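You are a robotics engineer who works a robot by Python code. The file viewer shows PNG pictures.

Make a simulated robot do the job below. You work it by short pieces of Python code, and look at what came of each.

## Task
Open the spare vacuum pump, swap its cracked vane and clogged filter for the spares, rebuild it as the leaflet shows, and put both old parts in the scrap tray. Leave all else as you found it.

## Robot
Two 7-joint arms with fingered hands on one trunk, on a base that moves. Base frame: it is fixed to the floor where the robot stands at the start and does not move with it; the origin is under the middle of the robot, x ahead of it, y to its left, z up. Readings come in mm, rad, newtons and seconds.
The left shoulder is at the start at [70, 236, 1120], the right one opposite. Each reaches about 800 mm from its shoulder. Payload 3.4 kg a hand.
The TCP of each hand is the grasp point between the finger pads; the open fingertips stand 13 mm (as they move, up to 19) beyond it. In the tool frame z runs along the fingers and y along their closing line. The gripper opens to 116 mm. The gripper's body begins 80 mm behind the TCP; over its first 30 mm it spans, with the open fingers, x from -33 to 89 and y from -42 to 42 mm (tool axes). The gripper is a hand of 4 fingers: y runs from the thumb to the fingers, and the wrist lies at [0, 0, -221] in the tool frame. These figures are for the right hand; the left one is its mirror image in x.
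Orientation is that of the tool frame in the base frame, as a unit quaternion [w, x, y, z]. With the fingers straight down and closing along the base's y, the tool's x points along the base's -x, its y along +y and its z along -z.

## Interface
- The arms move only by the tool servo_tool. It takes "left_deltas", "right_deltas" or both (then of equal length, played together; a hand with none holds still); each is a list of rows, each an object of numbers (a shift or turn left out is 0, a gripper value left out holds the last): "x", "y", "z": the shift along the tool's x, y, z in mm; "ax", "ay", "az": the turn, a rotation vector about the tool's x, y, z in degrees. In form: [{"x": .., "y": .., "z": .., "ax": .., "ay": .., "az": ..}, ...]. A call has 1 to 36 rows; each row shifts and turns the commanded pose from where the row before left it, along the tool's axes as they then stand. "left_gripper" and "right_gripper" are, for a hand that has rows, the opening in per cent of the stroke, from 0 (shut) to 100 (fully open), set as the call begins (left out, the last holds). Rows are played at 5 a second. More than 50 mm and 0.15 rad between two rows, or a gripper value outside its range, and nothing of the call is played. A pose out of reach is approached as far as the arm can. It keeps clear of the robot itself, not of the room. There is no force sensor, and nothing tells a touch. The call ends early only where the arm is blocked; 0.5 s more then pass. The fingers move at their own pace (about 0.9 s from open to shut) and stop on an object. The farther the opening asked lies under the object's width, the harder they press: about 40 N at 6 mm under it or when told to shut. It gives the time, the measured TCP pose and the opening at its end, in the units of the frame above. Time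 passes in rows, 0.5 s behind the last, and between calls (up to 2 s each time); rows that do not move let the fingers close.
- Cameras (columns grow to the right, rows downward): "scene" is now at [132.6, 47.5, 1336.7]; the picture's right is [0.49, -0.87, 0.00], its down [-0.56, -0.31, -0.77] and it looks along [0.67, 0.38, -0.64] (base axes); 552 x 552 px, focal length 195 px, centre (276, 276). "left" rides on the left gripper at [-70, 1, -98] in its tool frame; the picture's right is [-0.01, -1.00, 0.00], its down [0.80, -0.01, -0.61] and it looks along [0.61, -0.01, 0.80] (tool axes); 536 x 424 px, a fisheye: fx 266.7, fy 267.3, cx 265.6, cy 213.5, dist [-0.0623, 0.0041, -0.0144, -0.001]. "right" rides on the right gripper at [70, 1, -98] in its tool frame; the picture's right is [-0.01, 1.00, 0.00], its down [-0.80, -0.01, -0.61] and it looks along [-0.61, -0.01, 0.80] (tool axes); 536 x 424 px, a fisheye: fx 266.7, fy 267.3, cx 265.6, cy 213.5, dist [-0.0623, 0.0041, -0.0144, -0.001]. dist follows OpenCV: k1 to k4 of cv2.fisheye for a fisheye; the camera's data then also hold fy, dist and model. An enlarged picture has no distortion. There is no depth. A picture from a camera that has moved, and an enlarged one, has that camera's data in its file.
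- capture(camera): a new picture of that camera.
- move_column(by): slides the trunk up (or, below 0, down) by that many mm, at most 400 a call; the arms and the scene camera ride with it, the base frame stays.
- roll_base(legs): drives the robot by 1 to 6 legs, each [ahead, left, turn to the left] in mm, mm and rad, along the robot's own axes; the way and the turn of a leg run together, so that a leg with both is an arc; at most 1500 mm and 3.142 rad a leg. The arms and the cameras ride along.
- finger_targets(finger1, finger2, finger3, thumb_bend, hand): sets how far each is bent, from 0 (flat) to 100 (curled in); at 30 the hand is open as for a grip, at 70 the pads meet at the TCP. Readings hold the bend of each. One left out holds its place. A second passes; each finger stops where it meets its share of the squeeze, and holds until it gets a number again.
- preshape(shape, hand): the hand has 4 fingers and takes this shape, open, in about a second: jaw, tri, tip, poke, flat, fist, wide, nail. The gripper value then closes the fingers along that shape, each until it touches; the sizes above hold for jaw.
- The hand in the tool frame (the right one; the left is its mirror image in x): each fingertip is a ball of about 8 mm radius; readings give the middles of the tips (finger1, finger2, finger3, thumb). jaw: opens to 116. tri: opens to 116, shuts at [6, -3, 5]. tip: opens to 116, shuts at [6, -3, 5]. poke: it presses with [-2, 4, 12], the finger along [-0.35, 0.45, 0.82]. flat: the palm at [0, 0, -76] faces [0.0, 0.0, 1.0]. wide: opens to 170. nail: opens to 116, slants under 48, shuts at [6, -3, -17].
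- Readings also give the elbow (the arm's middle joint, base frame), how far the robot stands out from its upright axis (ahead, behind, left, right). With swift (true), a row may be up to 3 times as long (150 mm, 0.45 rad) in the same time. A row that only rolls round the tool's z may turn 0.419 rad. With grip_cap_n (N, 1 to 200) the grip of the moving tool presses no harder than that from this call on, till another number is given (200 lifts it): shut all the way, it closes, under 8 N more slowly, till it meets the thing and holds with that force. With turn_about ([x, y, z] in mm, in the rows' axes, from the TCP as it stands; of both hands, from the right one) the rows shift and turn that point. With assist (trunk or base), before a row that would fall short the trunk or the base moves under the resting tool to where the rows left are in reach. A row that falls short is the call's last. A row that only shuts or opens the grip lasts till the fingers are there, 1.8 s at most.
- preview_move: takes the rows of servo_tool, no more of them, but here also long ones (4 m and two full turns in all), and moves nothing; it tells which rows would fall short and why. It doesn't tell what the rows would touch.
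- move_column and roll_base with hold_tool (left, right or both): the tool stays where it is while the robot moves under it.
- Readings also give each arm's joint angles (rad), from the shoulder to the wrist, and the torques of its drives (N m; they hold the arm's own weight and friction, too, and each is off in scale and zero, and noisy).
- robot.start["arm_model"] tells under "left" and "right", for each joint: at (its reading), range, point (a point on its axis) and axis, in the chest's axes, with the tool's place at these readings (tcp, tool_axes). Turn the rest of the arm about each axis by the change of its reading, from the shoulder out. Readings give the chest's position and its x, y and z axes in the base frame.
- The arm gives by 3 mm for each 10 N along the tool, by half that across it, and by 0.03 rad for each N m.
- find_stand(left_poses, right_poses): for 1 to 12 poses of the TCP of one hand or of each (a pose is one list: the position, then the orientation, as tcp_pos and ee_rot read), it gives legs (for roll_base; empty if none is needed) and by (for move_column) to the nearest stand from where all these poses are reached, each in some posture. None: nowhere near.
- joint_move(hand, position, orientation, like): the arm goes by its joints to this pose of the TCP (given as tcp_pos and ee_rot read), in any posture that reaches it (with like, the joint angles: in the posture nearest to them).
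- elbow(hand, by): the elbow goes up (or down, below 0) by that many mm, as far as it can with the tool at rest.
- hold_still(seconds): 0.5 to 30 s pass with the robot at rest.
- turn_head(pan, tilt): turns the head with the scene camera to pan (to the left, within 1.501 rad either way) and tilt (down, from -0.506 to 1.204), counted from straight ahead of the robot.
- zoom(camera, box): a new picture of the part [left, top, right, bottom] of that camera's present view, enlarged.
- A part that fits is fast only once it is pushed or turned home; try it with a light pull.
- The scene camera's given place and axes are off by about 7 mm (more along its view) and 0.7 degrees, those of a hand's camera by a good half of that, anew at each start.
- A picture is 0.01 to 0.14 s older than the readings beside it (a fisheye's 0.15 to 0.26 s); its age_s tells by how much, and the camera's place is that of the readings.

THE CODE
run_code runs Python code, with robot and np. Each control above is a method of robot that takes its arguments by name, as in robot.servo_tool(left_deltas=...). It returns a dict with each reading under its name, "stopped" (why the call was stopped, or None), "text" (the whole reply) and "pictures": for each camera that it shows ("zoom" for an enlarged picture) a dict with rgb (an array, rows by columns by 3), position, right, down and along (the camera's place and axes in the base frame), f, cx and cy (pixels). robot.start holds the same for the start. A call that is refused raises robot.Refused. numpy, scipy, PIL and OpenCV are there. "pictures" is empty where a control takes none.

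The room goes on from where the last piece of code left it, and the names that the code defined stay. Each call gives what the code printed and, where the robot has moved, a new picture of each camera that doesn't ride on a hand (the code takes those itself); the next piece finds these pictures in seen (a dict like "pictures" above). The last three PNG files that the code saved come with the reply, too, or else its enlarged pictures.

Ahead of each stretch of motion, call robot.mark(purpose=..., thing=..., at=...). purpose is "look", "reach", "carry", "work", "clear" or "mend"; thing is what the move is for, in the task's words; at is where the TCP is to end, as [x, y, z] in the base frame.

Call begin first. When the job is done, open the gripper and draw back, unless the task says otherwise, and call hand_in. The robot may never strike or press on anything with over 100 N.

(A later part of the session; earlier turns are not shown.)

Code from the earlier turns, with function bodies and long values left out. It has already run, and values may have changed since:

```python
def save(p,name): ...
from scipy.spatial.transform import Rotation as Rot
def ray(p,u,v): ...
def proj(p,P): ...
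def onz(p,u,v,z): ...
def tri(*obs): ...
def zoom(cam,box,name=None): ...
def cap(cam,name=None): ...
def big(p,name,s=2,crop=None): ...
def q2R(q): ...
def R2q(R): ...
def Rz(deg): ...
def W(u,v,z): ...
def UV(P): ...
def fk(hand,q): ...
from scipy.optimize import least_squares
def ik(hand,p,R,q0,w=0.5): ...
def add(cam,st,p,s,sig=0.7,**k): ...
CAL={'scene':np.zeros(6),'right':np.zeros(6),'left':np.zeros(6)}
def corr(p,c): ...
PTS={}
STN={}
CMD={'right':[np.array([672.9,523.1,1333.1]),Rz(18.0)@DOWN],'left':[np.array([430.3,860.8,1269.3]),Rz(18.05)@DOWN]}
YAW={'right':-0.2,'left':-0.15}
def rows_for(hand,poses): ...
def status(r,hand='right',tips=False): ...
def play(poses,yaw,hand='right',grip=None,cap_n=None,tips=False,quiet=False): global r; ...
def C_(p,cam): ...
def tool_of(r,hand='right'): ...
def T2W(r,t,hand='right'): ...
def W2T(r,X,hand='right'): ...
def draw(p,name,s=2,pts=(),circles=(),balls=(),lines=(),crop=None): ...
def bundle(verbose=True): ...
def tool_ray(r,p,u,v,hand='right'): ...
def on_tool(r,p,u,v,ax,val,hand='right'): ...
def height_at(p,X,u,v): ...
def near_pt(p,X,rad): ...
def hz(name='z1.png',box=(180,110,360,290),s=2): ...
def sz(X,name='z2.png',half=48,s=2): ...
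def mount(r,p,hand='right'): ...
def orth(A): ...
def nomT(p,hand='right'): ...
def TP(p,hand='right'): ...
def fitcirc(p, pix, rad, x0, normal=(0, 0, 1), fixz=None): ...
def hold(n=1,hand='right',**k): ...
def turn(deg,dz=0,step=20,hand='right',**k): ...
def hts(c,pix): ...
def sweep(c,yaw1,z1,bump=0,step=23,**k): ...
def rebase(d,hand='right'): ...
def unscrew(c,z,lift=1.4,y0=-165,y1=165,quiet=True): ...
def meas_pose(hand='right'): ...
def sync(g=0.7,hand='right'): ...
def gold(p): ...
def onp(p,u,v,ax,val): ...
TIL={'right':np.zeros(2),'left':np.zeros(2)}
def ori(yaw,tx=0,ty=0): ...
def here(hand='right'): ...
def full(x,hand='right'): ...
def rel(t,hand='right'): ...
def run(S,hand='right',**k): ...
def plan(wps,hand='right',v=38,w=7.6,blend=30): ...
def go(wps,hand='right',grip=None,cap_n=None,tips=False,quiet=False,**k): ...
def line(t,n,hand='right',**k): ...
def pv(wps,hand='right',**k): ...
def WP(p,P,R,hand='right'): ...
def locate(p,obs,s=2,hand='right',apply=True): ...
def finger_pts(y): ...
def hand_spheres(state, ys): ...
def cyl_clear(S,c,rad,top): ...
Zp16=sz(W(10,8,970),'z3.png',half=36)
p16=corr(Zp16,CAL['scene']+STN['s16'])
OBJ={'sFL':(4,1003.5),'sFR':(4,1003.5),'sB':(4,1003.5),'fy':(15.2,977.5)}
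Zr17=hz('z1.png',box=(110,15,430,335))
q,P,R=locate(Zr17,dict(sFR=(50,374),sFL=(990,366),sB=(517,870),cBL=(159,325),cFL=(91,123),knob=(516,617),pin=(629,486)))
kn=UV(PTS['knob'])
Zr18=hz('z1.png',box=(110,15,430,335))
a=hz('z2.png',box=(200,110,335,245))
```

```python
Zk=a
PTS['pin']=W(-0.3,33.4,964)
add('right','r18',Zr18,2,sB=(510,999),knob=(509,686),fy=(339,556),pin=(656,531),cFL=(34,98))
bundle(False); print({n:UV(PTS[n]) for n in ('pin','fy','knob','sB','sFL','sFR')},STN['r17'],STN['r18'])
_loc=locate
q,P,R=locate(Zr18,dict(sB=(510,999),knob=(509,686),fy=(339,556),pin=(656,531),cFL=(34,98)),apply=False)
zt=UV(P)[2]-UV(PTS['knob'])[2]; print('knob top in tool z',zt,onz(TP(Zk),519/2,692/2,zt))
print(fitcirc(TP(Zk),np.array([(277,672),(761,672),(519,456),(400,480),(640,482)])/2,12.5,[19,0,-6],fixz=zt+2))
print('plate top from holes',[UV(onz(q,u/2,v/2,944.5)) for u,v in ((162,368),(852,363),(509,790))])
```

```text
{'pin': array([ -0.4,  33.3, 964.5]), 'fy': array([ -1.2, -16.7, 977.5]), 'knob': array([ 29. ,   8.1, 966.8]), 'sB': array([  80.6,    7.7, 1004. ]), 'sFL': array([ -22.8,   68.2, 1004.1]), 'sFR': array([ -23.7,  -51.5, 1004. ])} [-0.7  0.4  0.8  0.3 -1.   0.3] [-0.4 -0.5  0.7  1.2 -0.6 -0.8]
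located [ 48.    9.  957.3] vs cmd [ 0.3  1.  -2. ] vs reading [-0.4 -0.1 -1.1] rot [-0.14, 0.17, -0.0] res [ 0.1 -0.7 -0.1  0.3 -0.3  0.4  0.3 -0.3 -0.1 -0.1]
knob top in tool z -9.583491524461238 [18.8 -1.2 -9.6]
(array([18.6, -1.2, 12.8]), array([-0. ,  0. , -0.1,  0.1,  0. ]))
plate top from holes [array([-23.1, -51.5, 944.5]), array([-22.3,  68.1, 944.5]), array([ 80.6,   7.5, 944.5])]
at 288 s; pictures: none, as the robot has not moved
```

```python
line(rel([-0.2,-1.0,-1.0]),1,grip=0,cap_n=20)
hold(3,tips=True)
Zpl0=hz('z1.png',box=(110,15,430,335)); PL0=here()
robot.mark(purpose='carry',thing='end plate of the pump',at=W(114,-185,765).tolist())
h=here(); go([h+[0,0,11,0,0,0]],v=4,tips=True)
a=hz('z2.png',box=(110,15,430,335))
b=sz(W(10,8,970),'z3.png',half=40)
```

```text
t 288.8 right cmd [ 47.9   7.  960.3] yaw 0.0 meas-cmd [ 1.7  0.8 -1.4] rot [-0.21, 0.15, -0.01] w 24.6 stop None
   q [1.531, 0.089, -1.787, 1.431, 1.562, -1.347, -0.225] tq [13.11, -1.22, 6.23, -0.59, -0.1, 0.03, -0.09]
t 290.1 right cmd [ 47.9   7.  960.3] yaw 0.0 meas-cmd [ 1.5  0.3 -0.8] rot [-0.21, 0.15, -0.01] w 15.1 stop None
   q [1.531, 0.089, -1.787, 1.431, 1.562, -1.347, -0.225] tq [12.05, -0.91, 5.52, -0.58, -0.05, 0.05, -0.03]
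   tips [[19.2, 18.9, 4.1], [-19.4, 4.3, 5.3], [-19.8, -6.9, 5.6], [18.1, -19.5, 3.9]] [62.0, 72.0, 71.0, 61.0]
t 291.6 right cmd [ 47.9   7.  971.3] yaw 0.0 meas-cmd [ 1.6 -0.4 -0.9] rot [-0.13, -0.1, -0.01] w 14.0 stop None
   q [1.546, 0.096, -1.772, 1.449, 1.569, -1.365, -0.218] tq [13.75, -1.49, 6.79, -0.52, 0.0, 0.09, -0.09]
   tips [[18.5, 14.7, 4.5], [-19.6, 1.2, 2.8], [-19.3, -5.5, 3.2], [18.1, -16.2, 2.7]] [65.0, 73.0, 71.0, 62.0]
at 292 s; pictures: scene, z1.png, z2.png, z3.png
```

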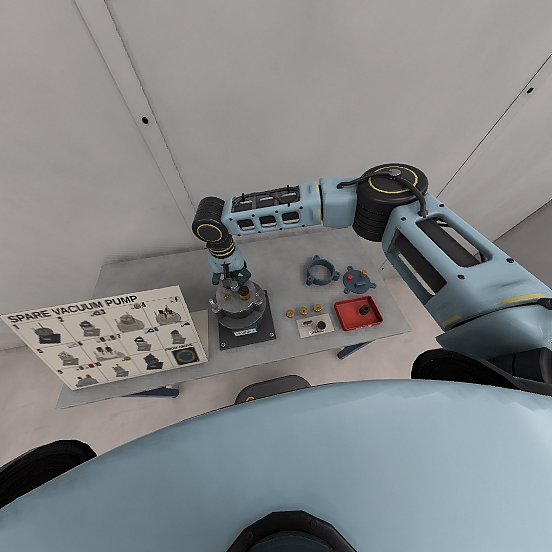

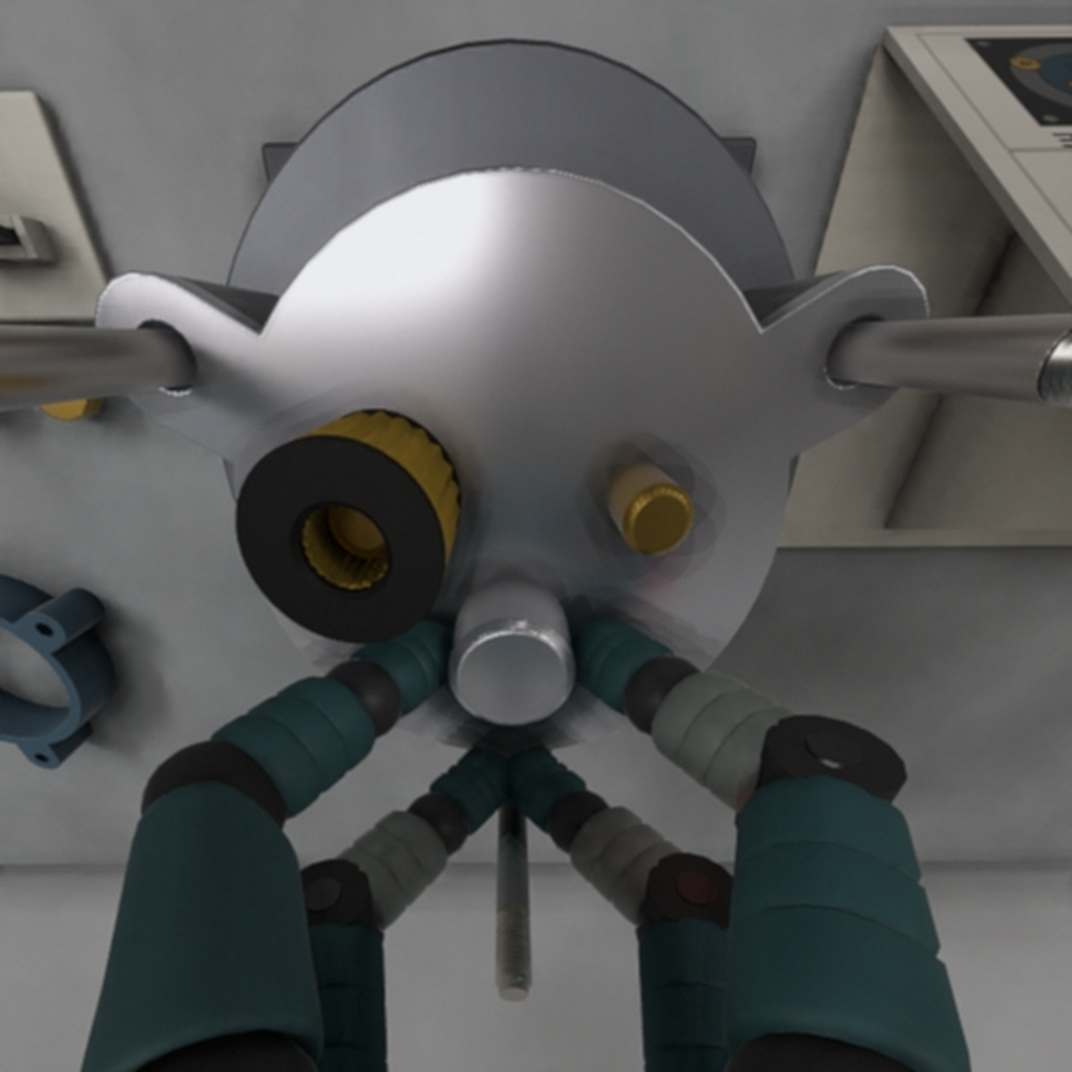

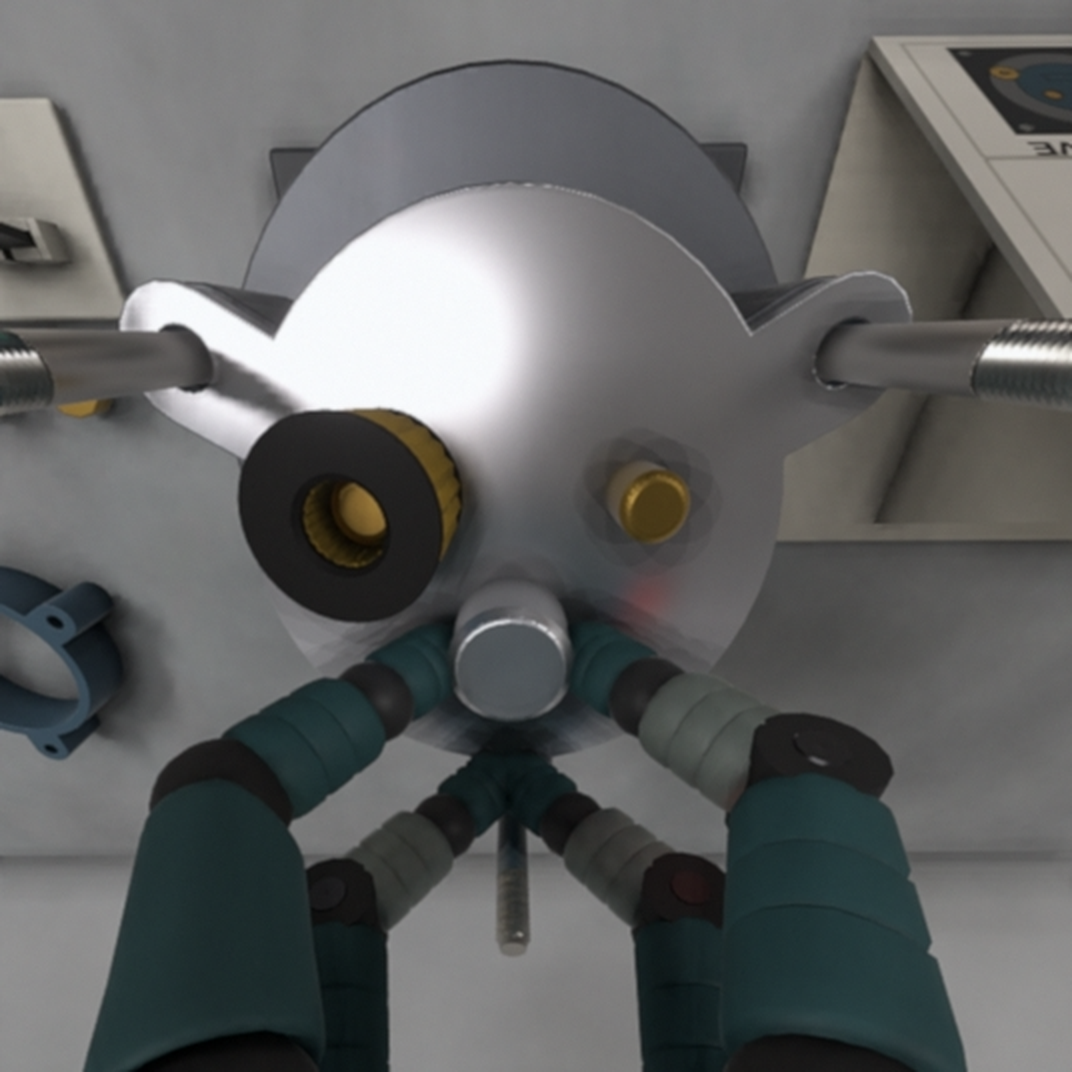

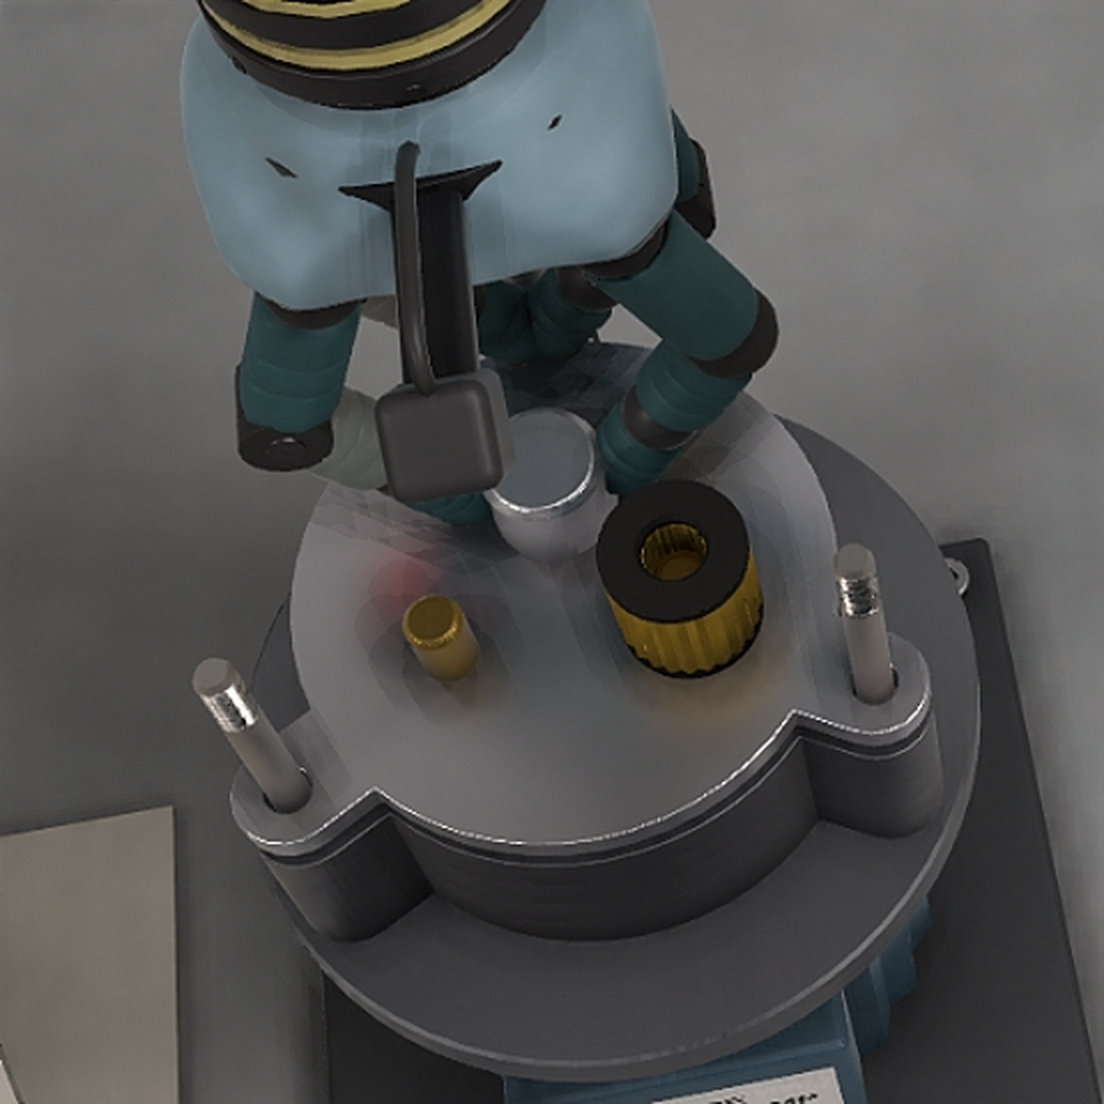

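```python
PLATE={n:UV(PTS[n]) for n in ('knob','pin','fy')}
PLATE['cR']=UV(onz(q,258/2,346/2,944.5)); PLATE['cL']=UV(onz(q,756/2,343/2,944.5))
PLATE['hFR']=UV(onz(q,162/2,368/2,944.5)); PLATE['hFL']=UV(onz(q,852/2,363/2,944.5)); PLATE['hB']=np.array([80.6,7.6,944.5])
print(PLATE)
def fitpart(p,model,obs,origin,s=2,state=None):
    # pose of a part (model in table coordinates when seated) as shift and turn about origin, for the hand at its commanded pose
    P,R=CMD['right'] if state is None else (W(*state[:3]),ori(*state[3:])); qq=WP(p,P,R); origin=np.array(origin,float)
    def X(x,m): return W(*(origin+x[:3]+Rot.from_rotvec(np.radians(x[3:])).apply(m-origin)))
    def f(x): return np.concatenate([proj(qq,X(x,model[n]))-np.array(uv)/s for n,uv in obs.items()])
    x0=np.zeros(6); x0[:3]=UV(P)-origin
    so=least_squares(f,x0); print('part shift',so.x[:3],'turn',np.round(so.x[3:],2).tolist(),'res',np.round(so.fun,1))
    return so.x,(lambda m: UV(X(so.x,np.array(m,float))))
x,fX=fitpart(Zpl0,PLATE,dict(knob=(512,679),pin=(660,521),fy=(345,545),cR=(262,333),cL=(761,331)),[29,8,955],state=PL0)
x,fX=fitpart(a,PLATE,dict(knob=(512,668),pin=(656,507),fy=(345,523),cR=(274,337),cL=(751,333)),[29,8,955])
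print([fX(PLATE[n]) for n in ('hFR','hFL','hB')])
```

```text
{'knob': array([ 29. ,   8.1, 966.8]), 'pin': array([ -0.4,  33.3, 964.5]), 'fy': array([ -1.2, -16.7, 977.5]), 'cR': array([-26. , -33.9, 944.5]), 'cL': array([-25.3,  50.7, 944.5]), 'hFR': array([-23.1, -51.5, 944.5]), 'hFL': array([-22.3,  68.1, 944.5]), 'hB': array([ 80.6,   7.6, 944.5])}
part shift [-1.6 -1.3  1.6] turn [0.05, 0.41, -0.16] res [ 0.2 -0.9  0.5 -0.3 -0.5  0.2 -0.2  0.2  0.2  0.6]
part shift [-2.2 -1.3 11.5] turn [0.77, -3.85, 0.08] res [-0.2 -0.1  0.4  0.  -0.1  0.1  0.2 -0.1 -0.3 -0.1]
[array([-24.5, -52.8, 951.8]), array([-23.8,  66.8, 953.4]), array([ 79. ,   6.5, 959.5])]
at 292 s; pictures: none, as the robot has not moved
```

```python
h=here(); go([h+[1.1,0,8,0,0,4],h+[1.1,0,30,0,0,4]],v=5,w=2,blend=2,tips=True)
a=hz('z2.png',box=(110,15,430,335),s=1.5)
go([h+[1.1,0,72,0,0,4]],v=8,tips=True)
Zpl1=hz('z1.png',box=(110,15,430,335)); PL1=here()
b=sz(W(10,8,970),'z3.png',half=48)
```

```text
t 293.8 right cmd [  49.     7.  1001.3] yaw 0.0 meas-cmd [ 0.9 -0.3 -1.1] rot [0.05, -0.06, -0.13] w 14.0 stop None
   q [1.583, 0.093, -1.723, 1.398, 1.676, -1.44, -0.279] tq [13.33, -2.1, 7.25, -0.04, 0.46, 0.05, -0.11]
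   tips [[18.5, 14.7, 4.5], [-19.6, 1.2, 2.8], [-19.3, -5.5, 3.2], [18.1, -16.2, 2.7]] [65.0, 73.0, 72.0, 62.0]
t 296.0 right cmd [  49.     7.  1043.3] yaw 0.0 meas-cmd [ 1.2 -0.3 -1.8] rot [0.06, 0.05, -0.13] w 13.9 stop None
   q [1.639, 0.106, -1.662, 1.412, 1.717, -1.515, -0.276] tq [13.8, -0.84, 6.96, -1.07, 0.19, 0.01, -0.17]
   tips [[18.5, 14.7, 4.5], [-19.6, 1.2, 2.8], [-19.3, -5.5, 3.2], [18.1, -16.2, 2.7]] [65.0, 73.0, 72.0, 62.0]
at 296 s; pictures: scene, z2.png, z1.png, z3.png
```

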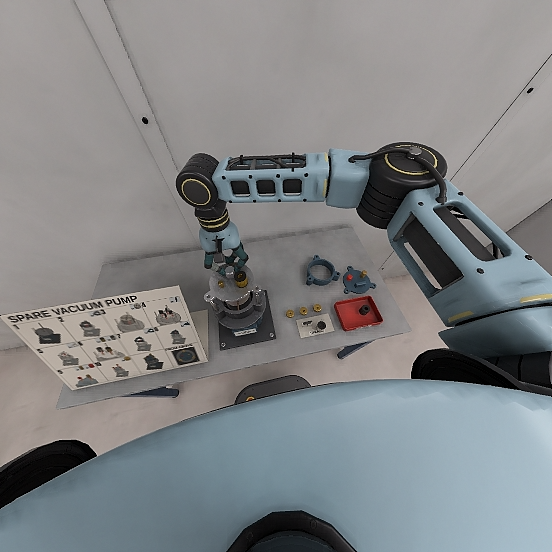

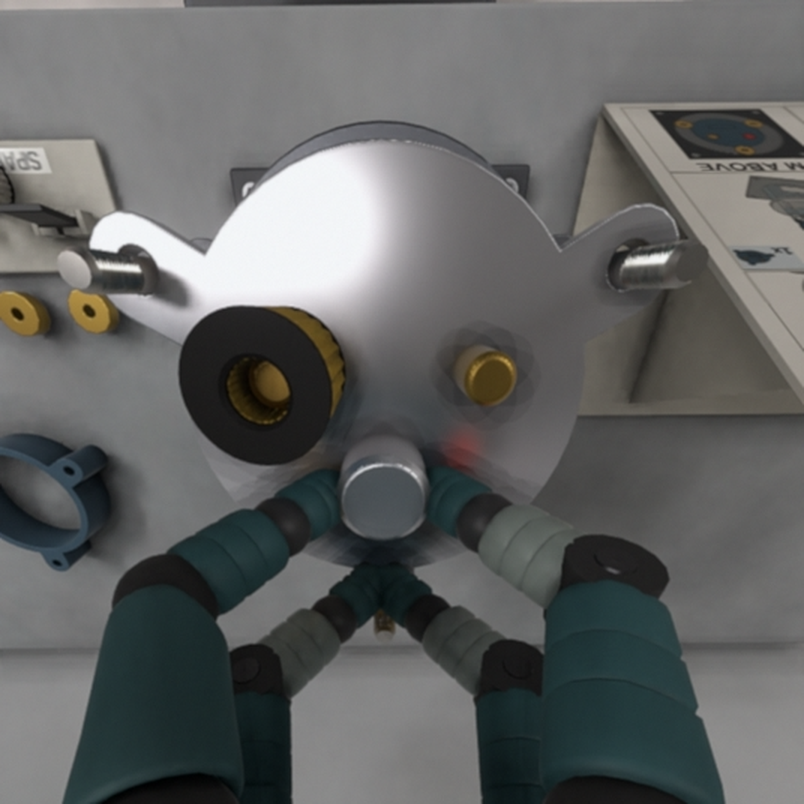

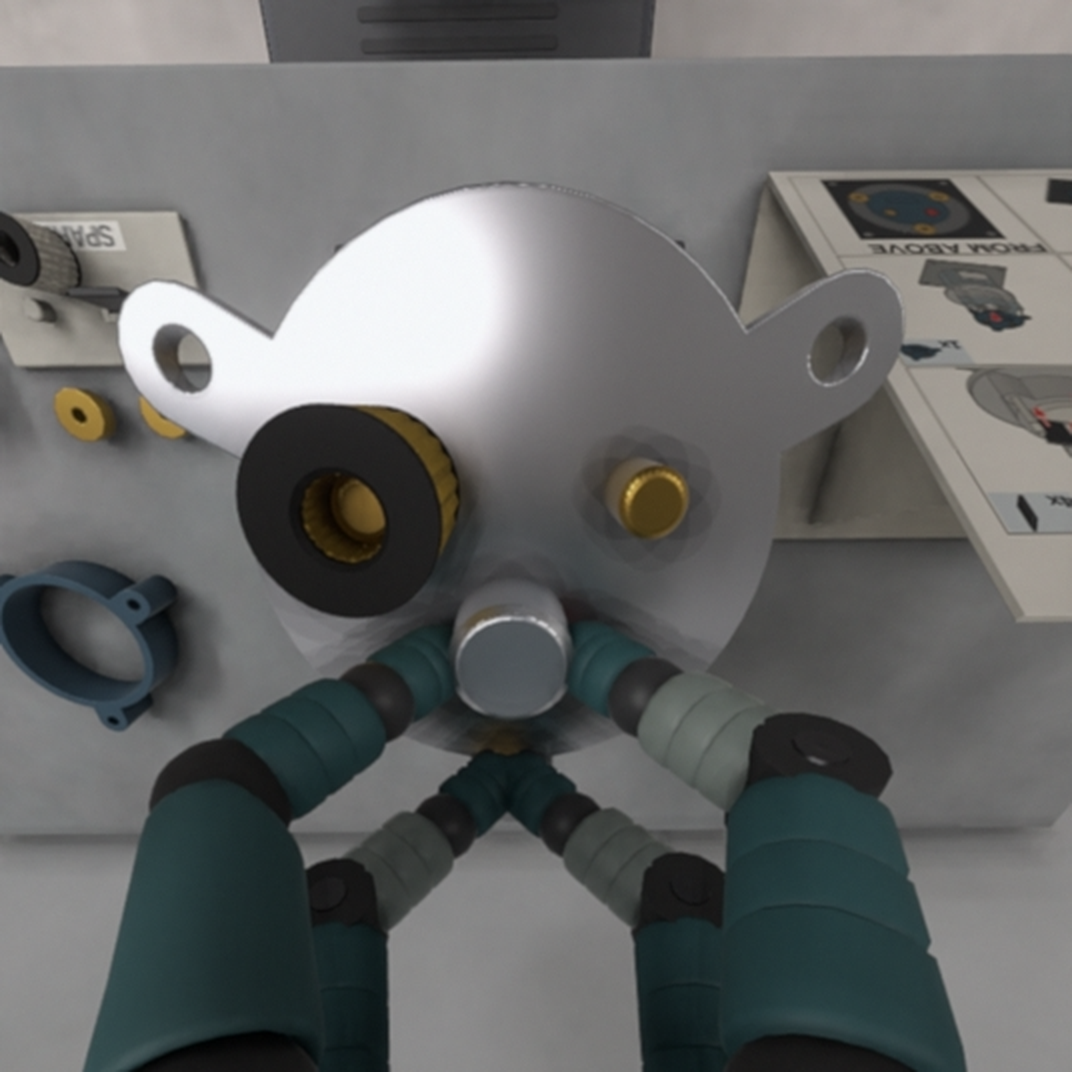

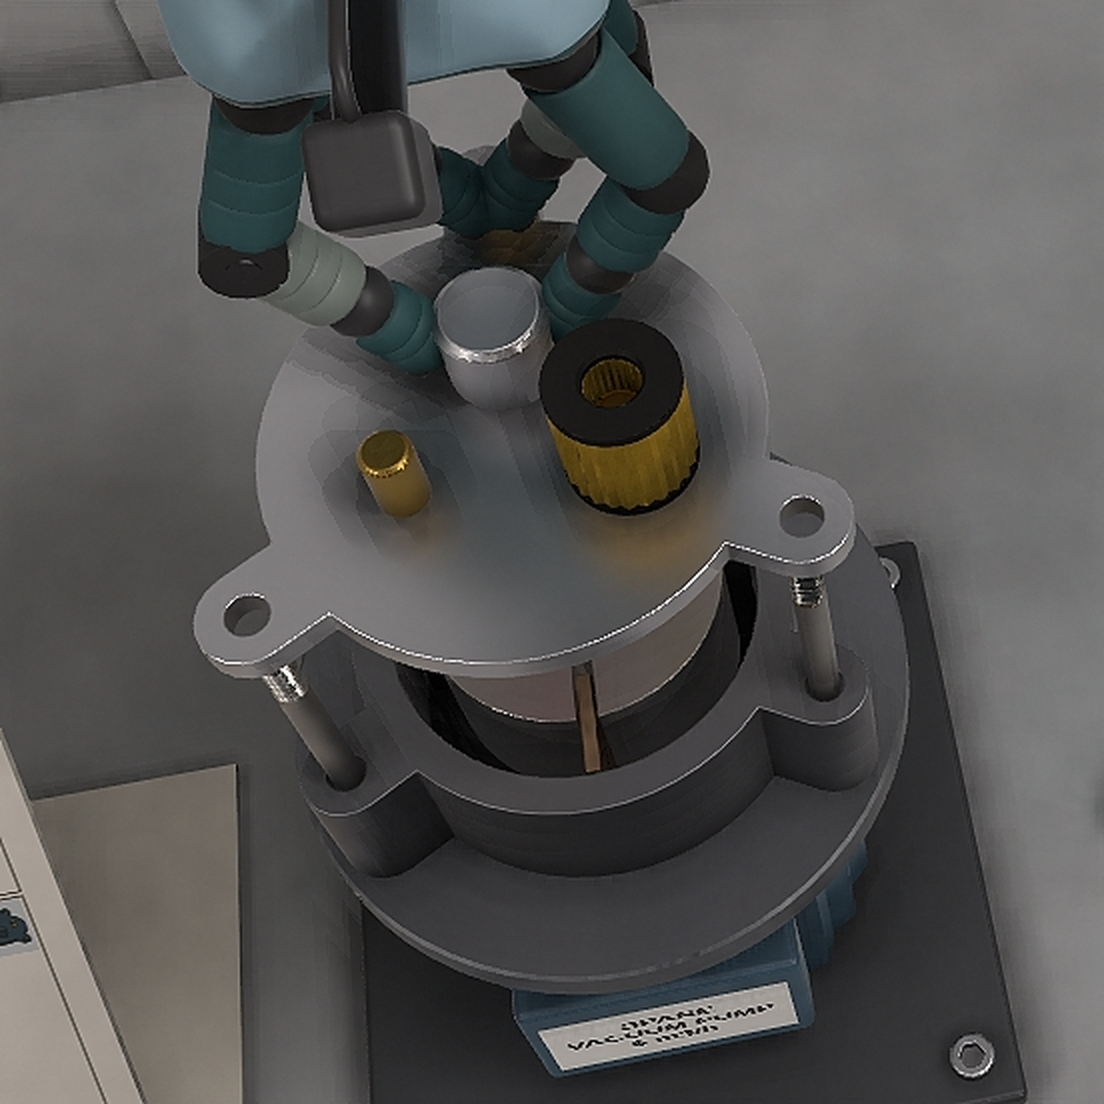

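```python
go([(52,0,1052),(112,-185,1050),(116,-187,900),(116,-187,778)],blend=[8,45,40],v=28,tips=True)
sync(0.4)
go([(116,-187,763.5)],v=4)
a=hz('z1.png',box=(110,15,430,335),s=1.5)
Zp19=sz(W(10,8,940),'z3.png',half=30)
b=sz(W(80,-190,770),'z2.png',half=44,s=1.5)
```

```text
t 300.4 right cmd [ 116. -187.  778.] yaw 0.0 meas-cmd [ 1.2 -1.1 -4.3] rot [0.06, 0.05, -0.13] w 13.9 stop None
   q [1.182, 0.339, -1.866, 1.005, 1.518, -1.072, -0.848] tq [14.17, -0.83, 4.66, 0.09, 0.0, 0.06, -0.01]
   tips [[18.5, 14.7, 4.5], [-19.6, 1.2, 2.8], [-19.3, -5.5, 3.2], [18.3, -16.4, 3.2]] [65.0, 73.0, 72.0, 63.0]
   sync [ 1.1 -1.1 -4.4] [0.11, 0.09, -0.08]
t 302.1 right cmd [ 116.  -187.   763.5] yaw 0.0 meas-cmd [1.2 1.2 0.8] rot [0.1, 0.28, -0.13] w 13.9 stop None
   q [1.157, 0.316, -1.862, 0.962, 1.517, -1.061, -0.864] tq [13.57, -0.9, 4.69, 0.05, 0.06, 0.01, -0.07]
at 302 s; pictures: scene, z1.png, z3.png, z2.png
```

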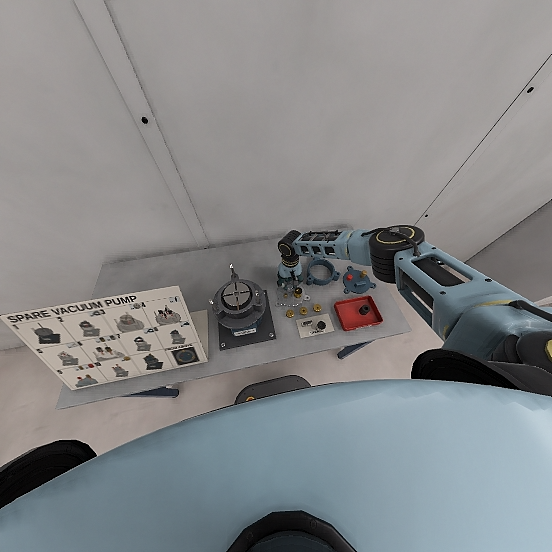

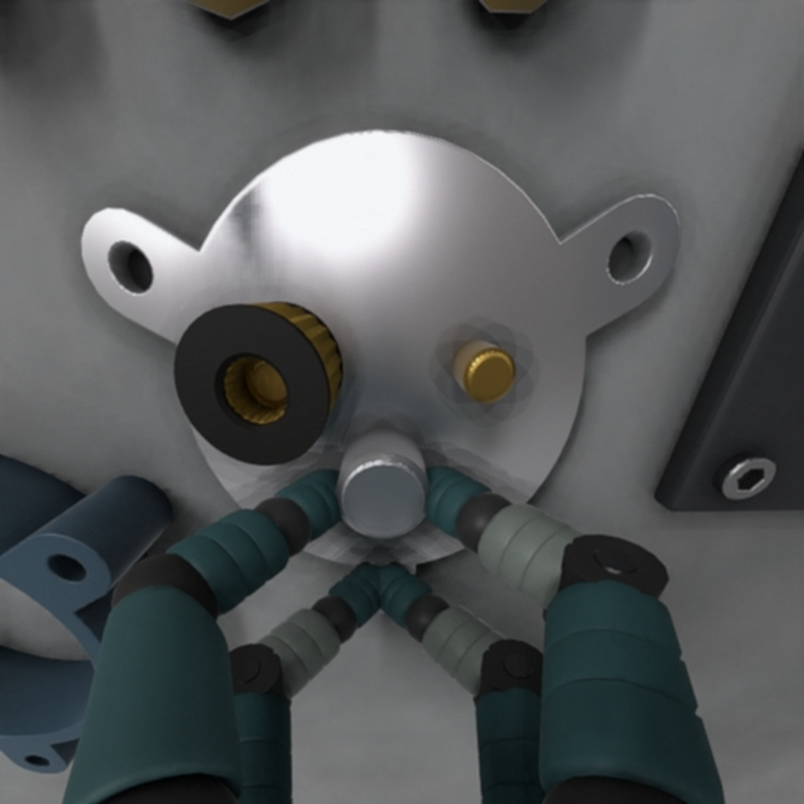

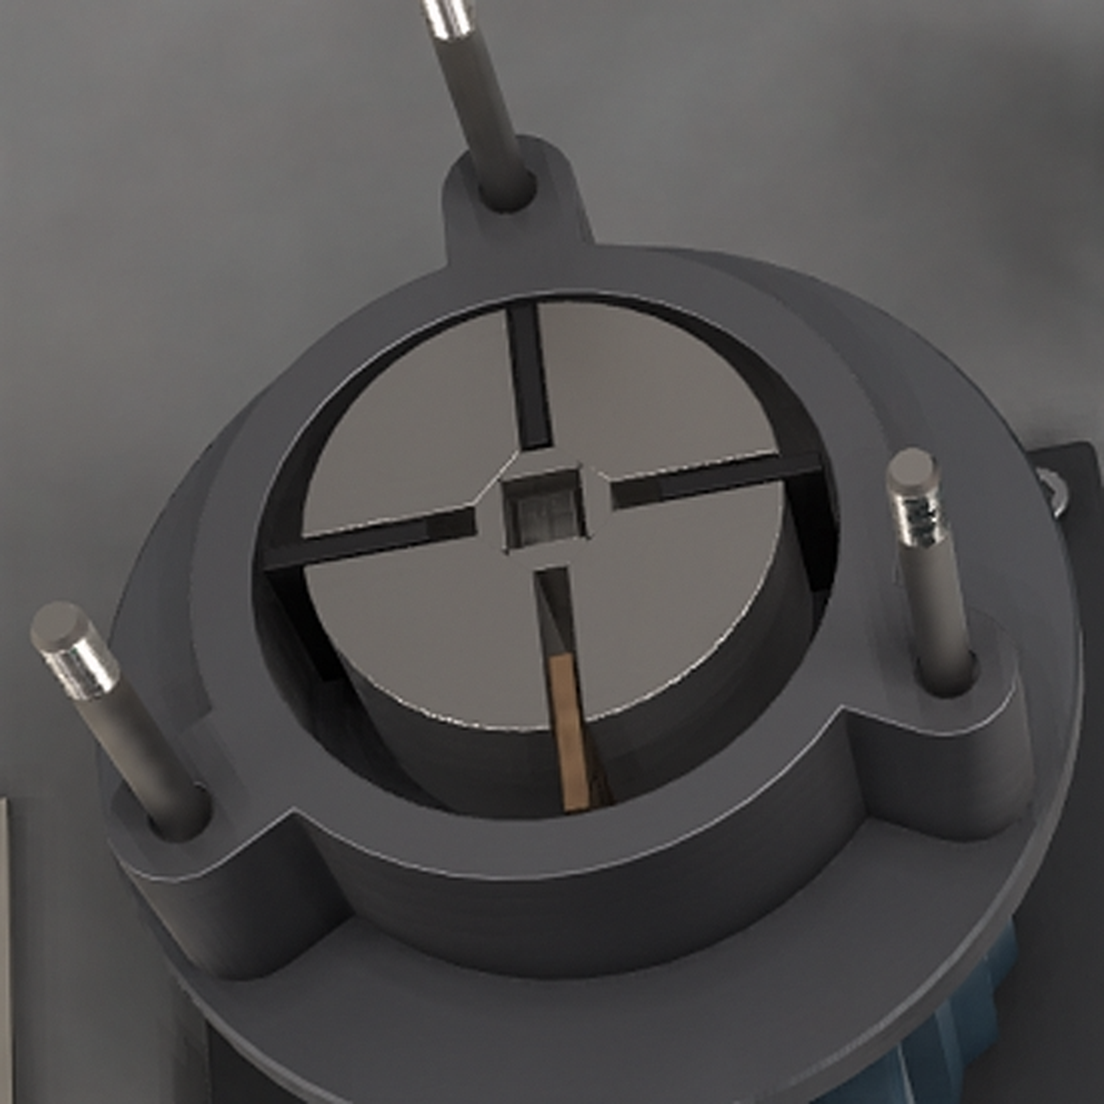

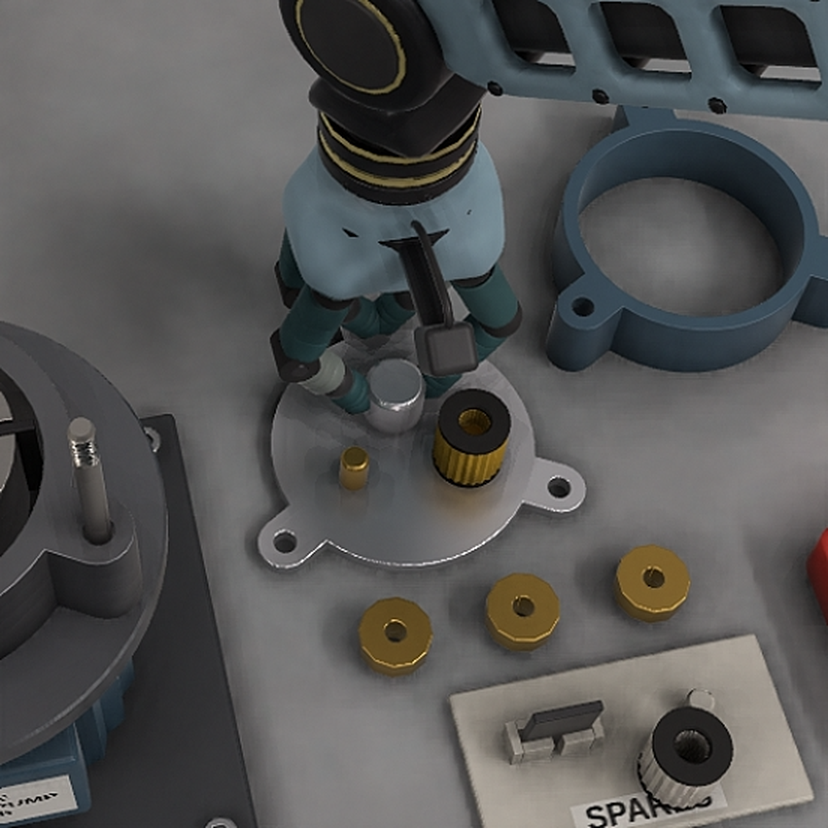

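```python
print(here(), CMD, YAW, TIL)
p=cap('right'); big(p,'a.png',2)
p2=cap('scene'); big(p2,'b.png',2)
import inspect
```

```text
[ 116.  -187.   763.5    0.     0.     4. ] {'right': [array([780.6, 338.6, 763.5]), array([[-0.9, -0.3, -0.1],
       [-0.3,  0.9, -0. ],
       [ 0.1,  0. , -1. ]])], 'left': [array([ 430.3,  860.8, 1269.3]), array([[-1. , -0.3,  0. ],
       [-0.3,  1. ,  0. ],
       [ 0. ,  0. , -1. ]])]} {'right': 0.0, 'left': -0.15} {'right': array([0., 4.]), 'left': array([0., 0.])}
at 302 s; pictures: a.png, b.png
```

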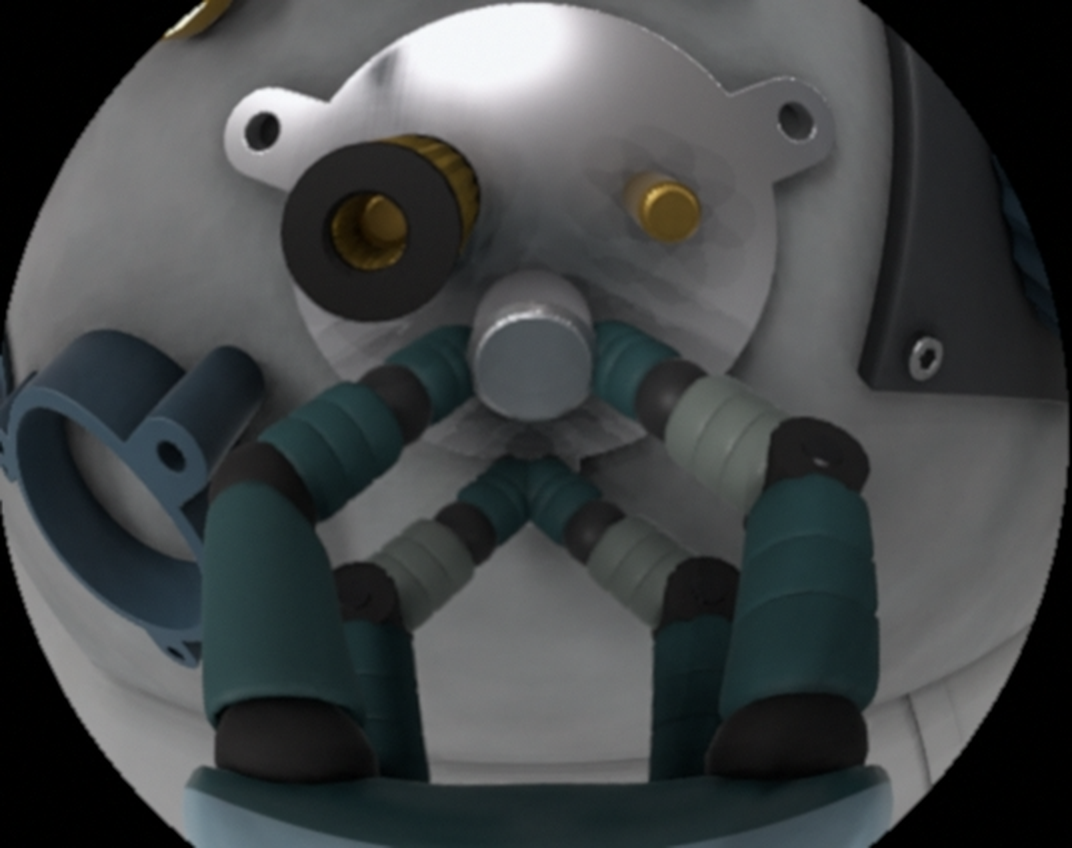

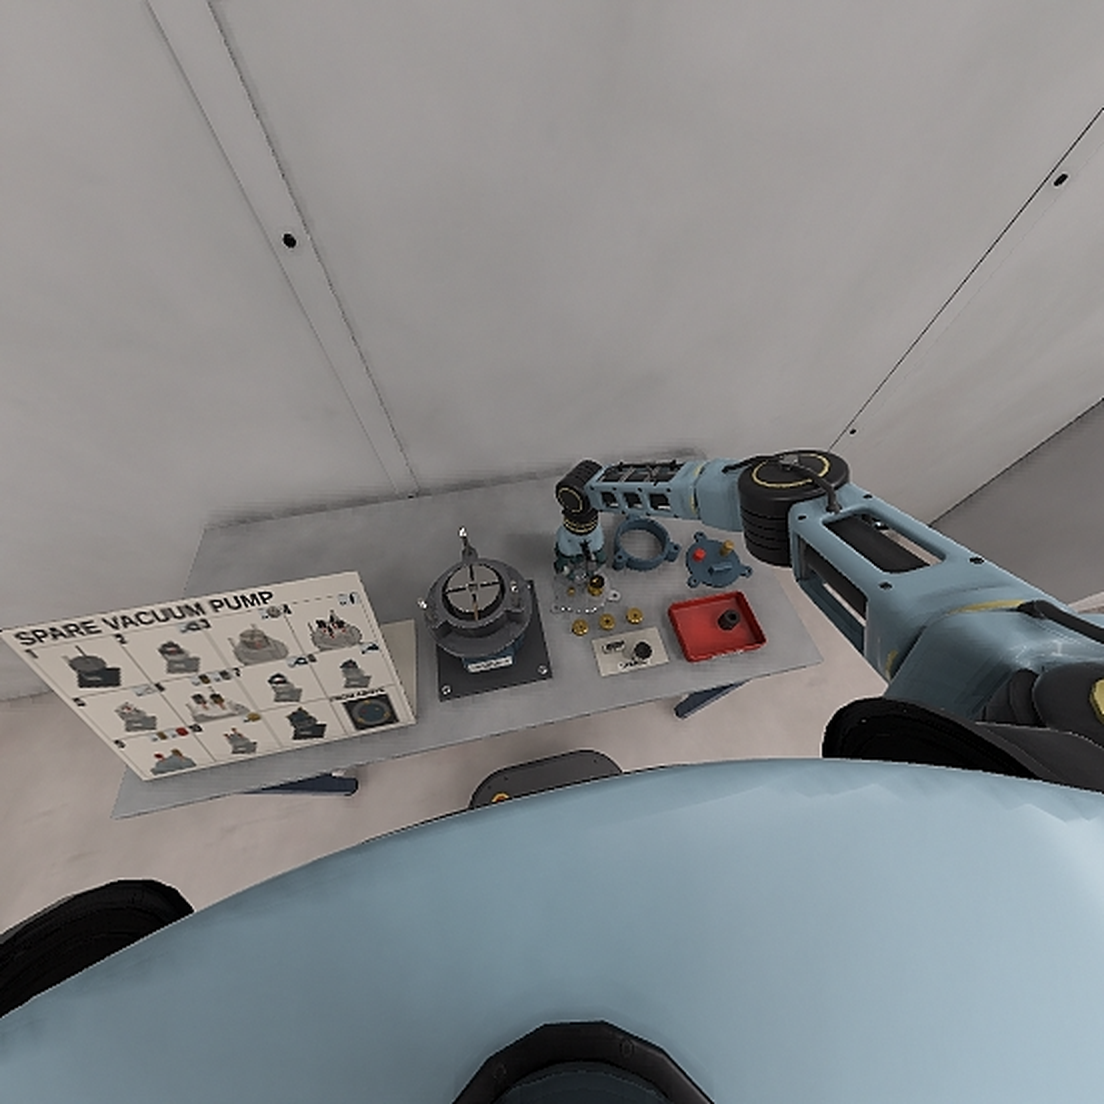

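```python
seen['scene']=p2
Zp20=sz(W(5,8,937),'a.png',half=30,s=2)
p=zoom('scene',[112,290,182,345]); big(p,'b.png',2)
p=sz(W(80,-187,750),'c.png',half=32,s=2)
print(p['rgb'].shape)
```

```text
(552, 552, 3)
at 302 s; pictures: a.png, b.png, c.png
```

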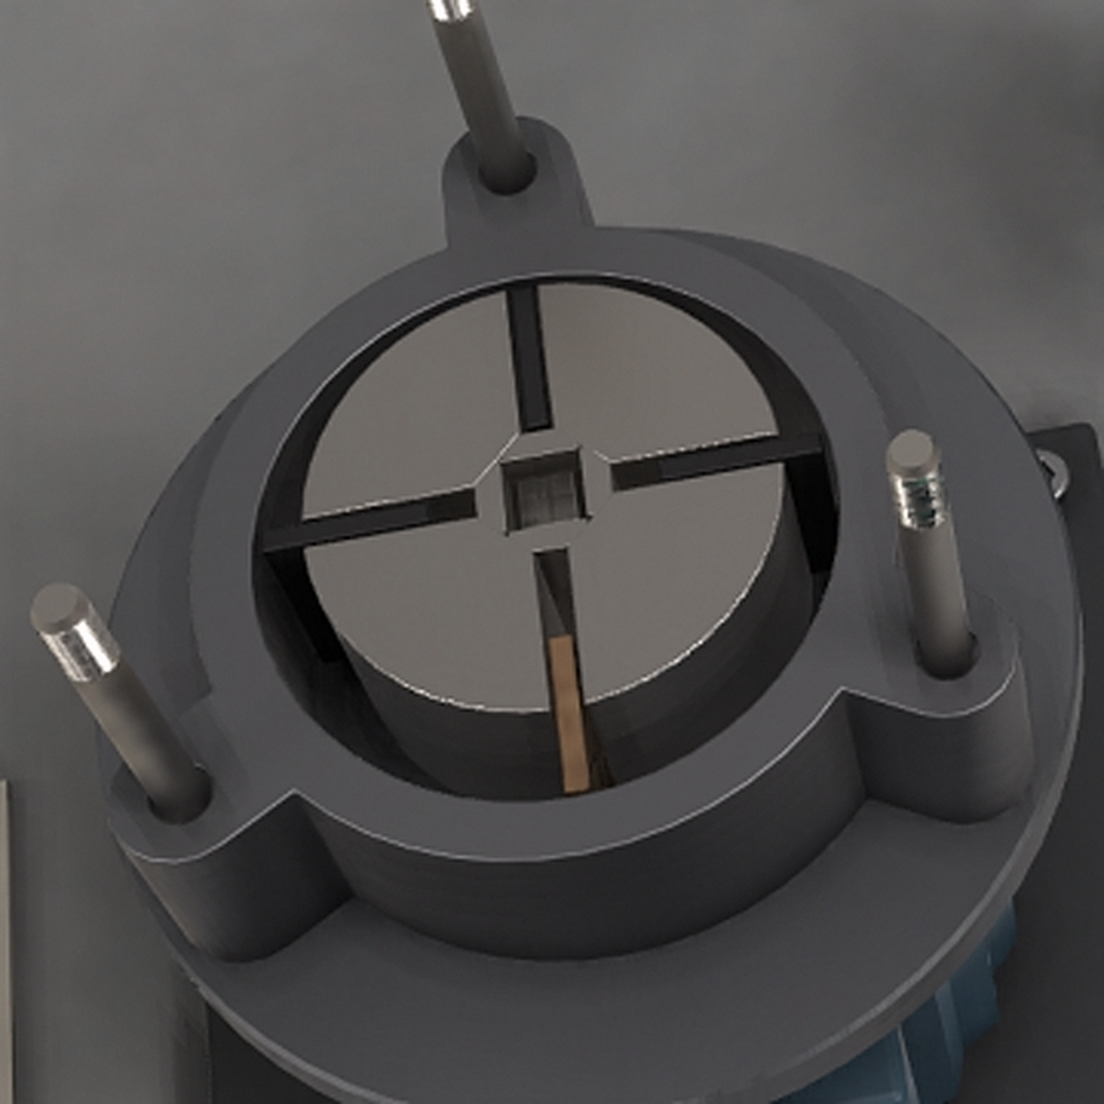

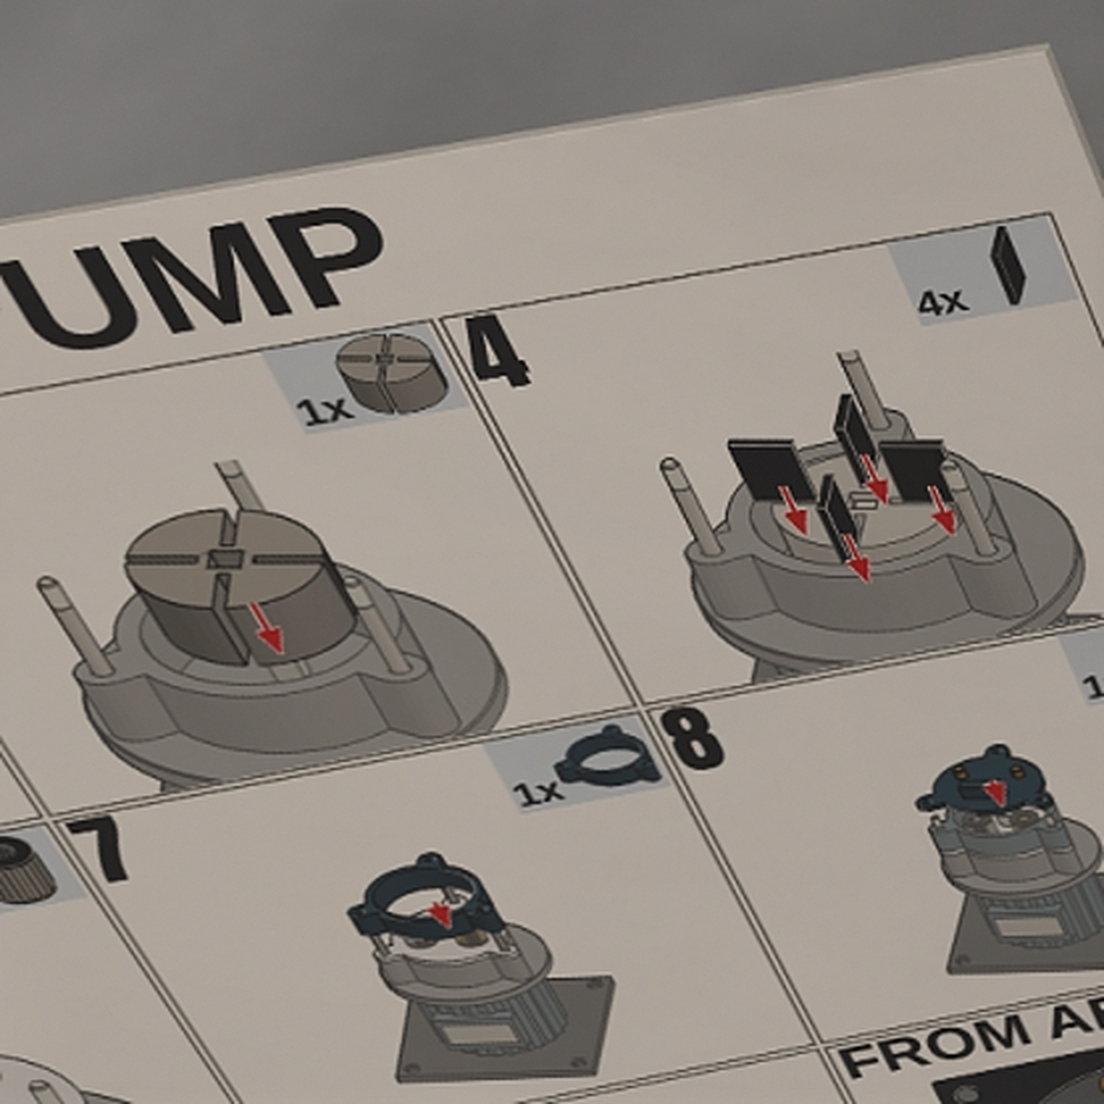

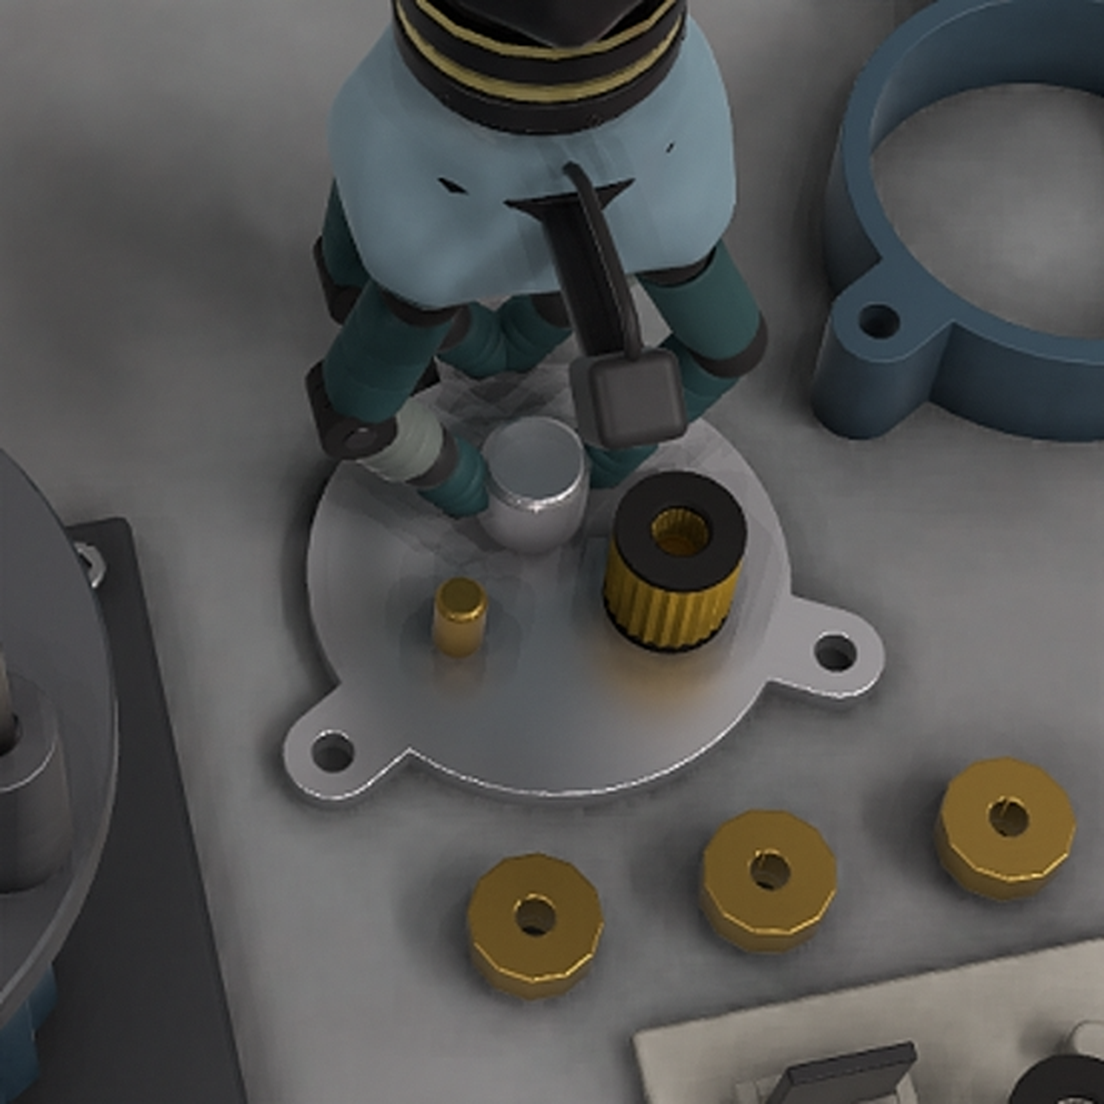

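```python
robot.mark(purpose='carry',thing='end plate',at=W(116,-187,762).tolist())
r=line((116,-187,761.8,0,0,3),2)
robot.mark(purpose='clear',thing='end plate',at=W(116,-187,762).tolist())
r=hold(4,grip=28,tips=True)
Zpl5=hz('a.png',(110,15,430,335),2)
q=C_(Zp20,'scene')
for n,uv in dict(bin_l=(550,637),bin_r=(569,635),bout_l=(566,795),bout_r=(588,792),slot_in_l=(535,552),slot_in_r=(567,549),slot_out_l=(550,711),slot_out_r=(585,707),sq1=(503,460),sq2=(581,448),sq3=(586,518),sq4=(507,532),rotL=(303,525),rotR=(783,455),rotB=(522,286),boreF=(540,801),boreB=(530,272),boreL=(252,575),boreR=(840,500),outF=(540,860),hFR=(946,655),hFL=(180,795),hB=(507,172)).items():
    print(n,UV(onz(q,np.array(uv)/2,937.5)))
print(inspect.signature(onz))
```

```text
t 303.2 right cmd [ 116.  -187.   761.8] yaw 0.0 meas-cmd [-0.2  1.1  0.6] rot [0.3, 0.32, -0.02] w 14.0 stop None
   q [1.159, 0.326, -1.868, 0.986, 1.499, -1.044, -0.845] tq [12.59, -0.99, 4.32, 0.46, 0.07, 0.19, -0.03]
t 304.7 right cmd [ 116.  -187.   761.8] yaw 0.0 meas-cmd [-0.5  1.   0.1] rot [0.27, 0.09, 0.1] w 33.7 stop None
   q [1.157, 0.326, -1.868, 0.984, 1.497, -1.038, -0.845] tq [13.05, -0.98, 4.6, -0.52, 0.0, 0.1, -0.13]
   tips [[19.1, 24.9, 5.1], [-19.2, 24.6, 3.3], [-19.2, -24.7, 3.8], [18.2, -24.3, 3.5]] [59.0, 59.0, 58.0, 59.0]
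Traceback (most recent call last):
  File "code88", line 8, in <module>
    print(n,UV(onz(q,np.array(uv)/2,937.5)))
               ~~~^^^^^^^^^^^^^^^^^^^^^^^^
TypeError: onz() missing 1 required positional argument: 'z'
at 305 s; pictures: scene, a.png
```

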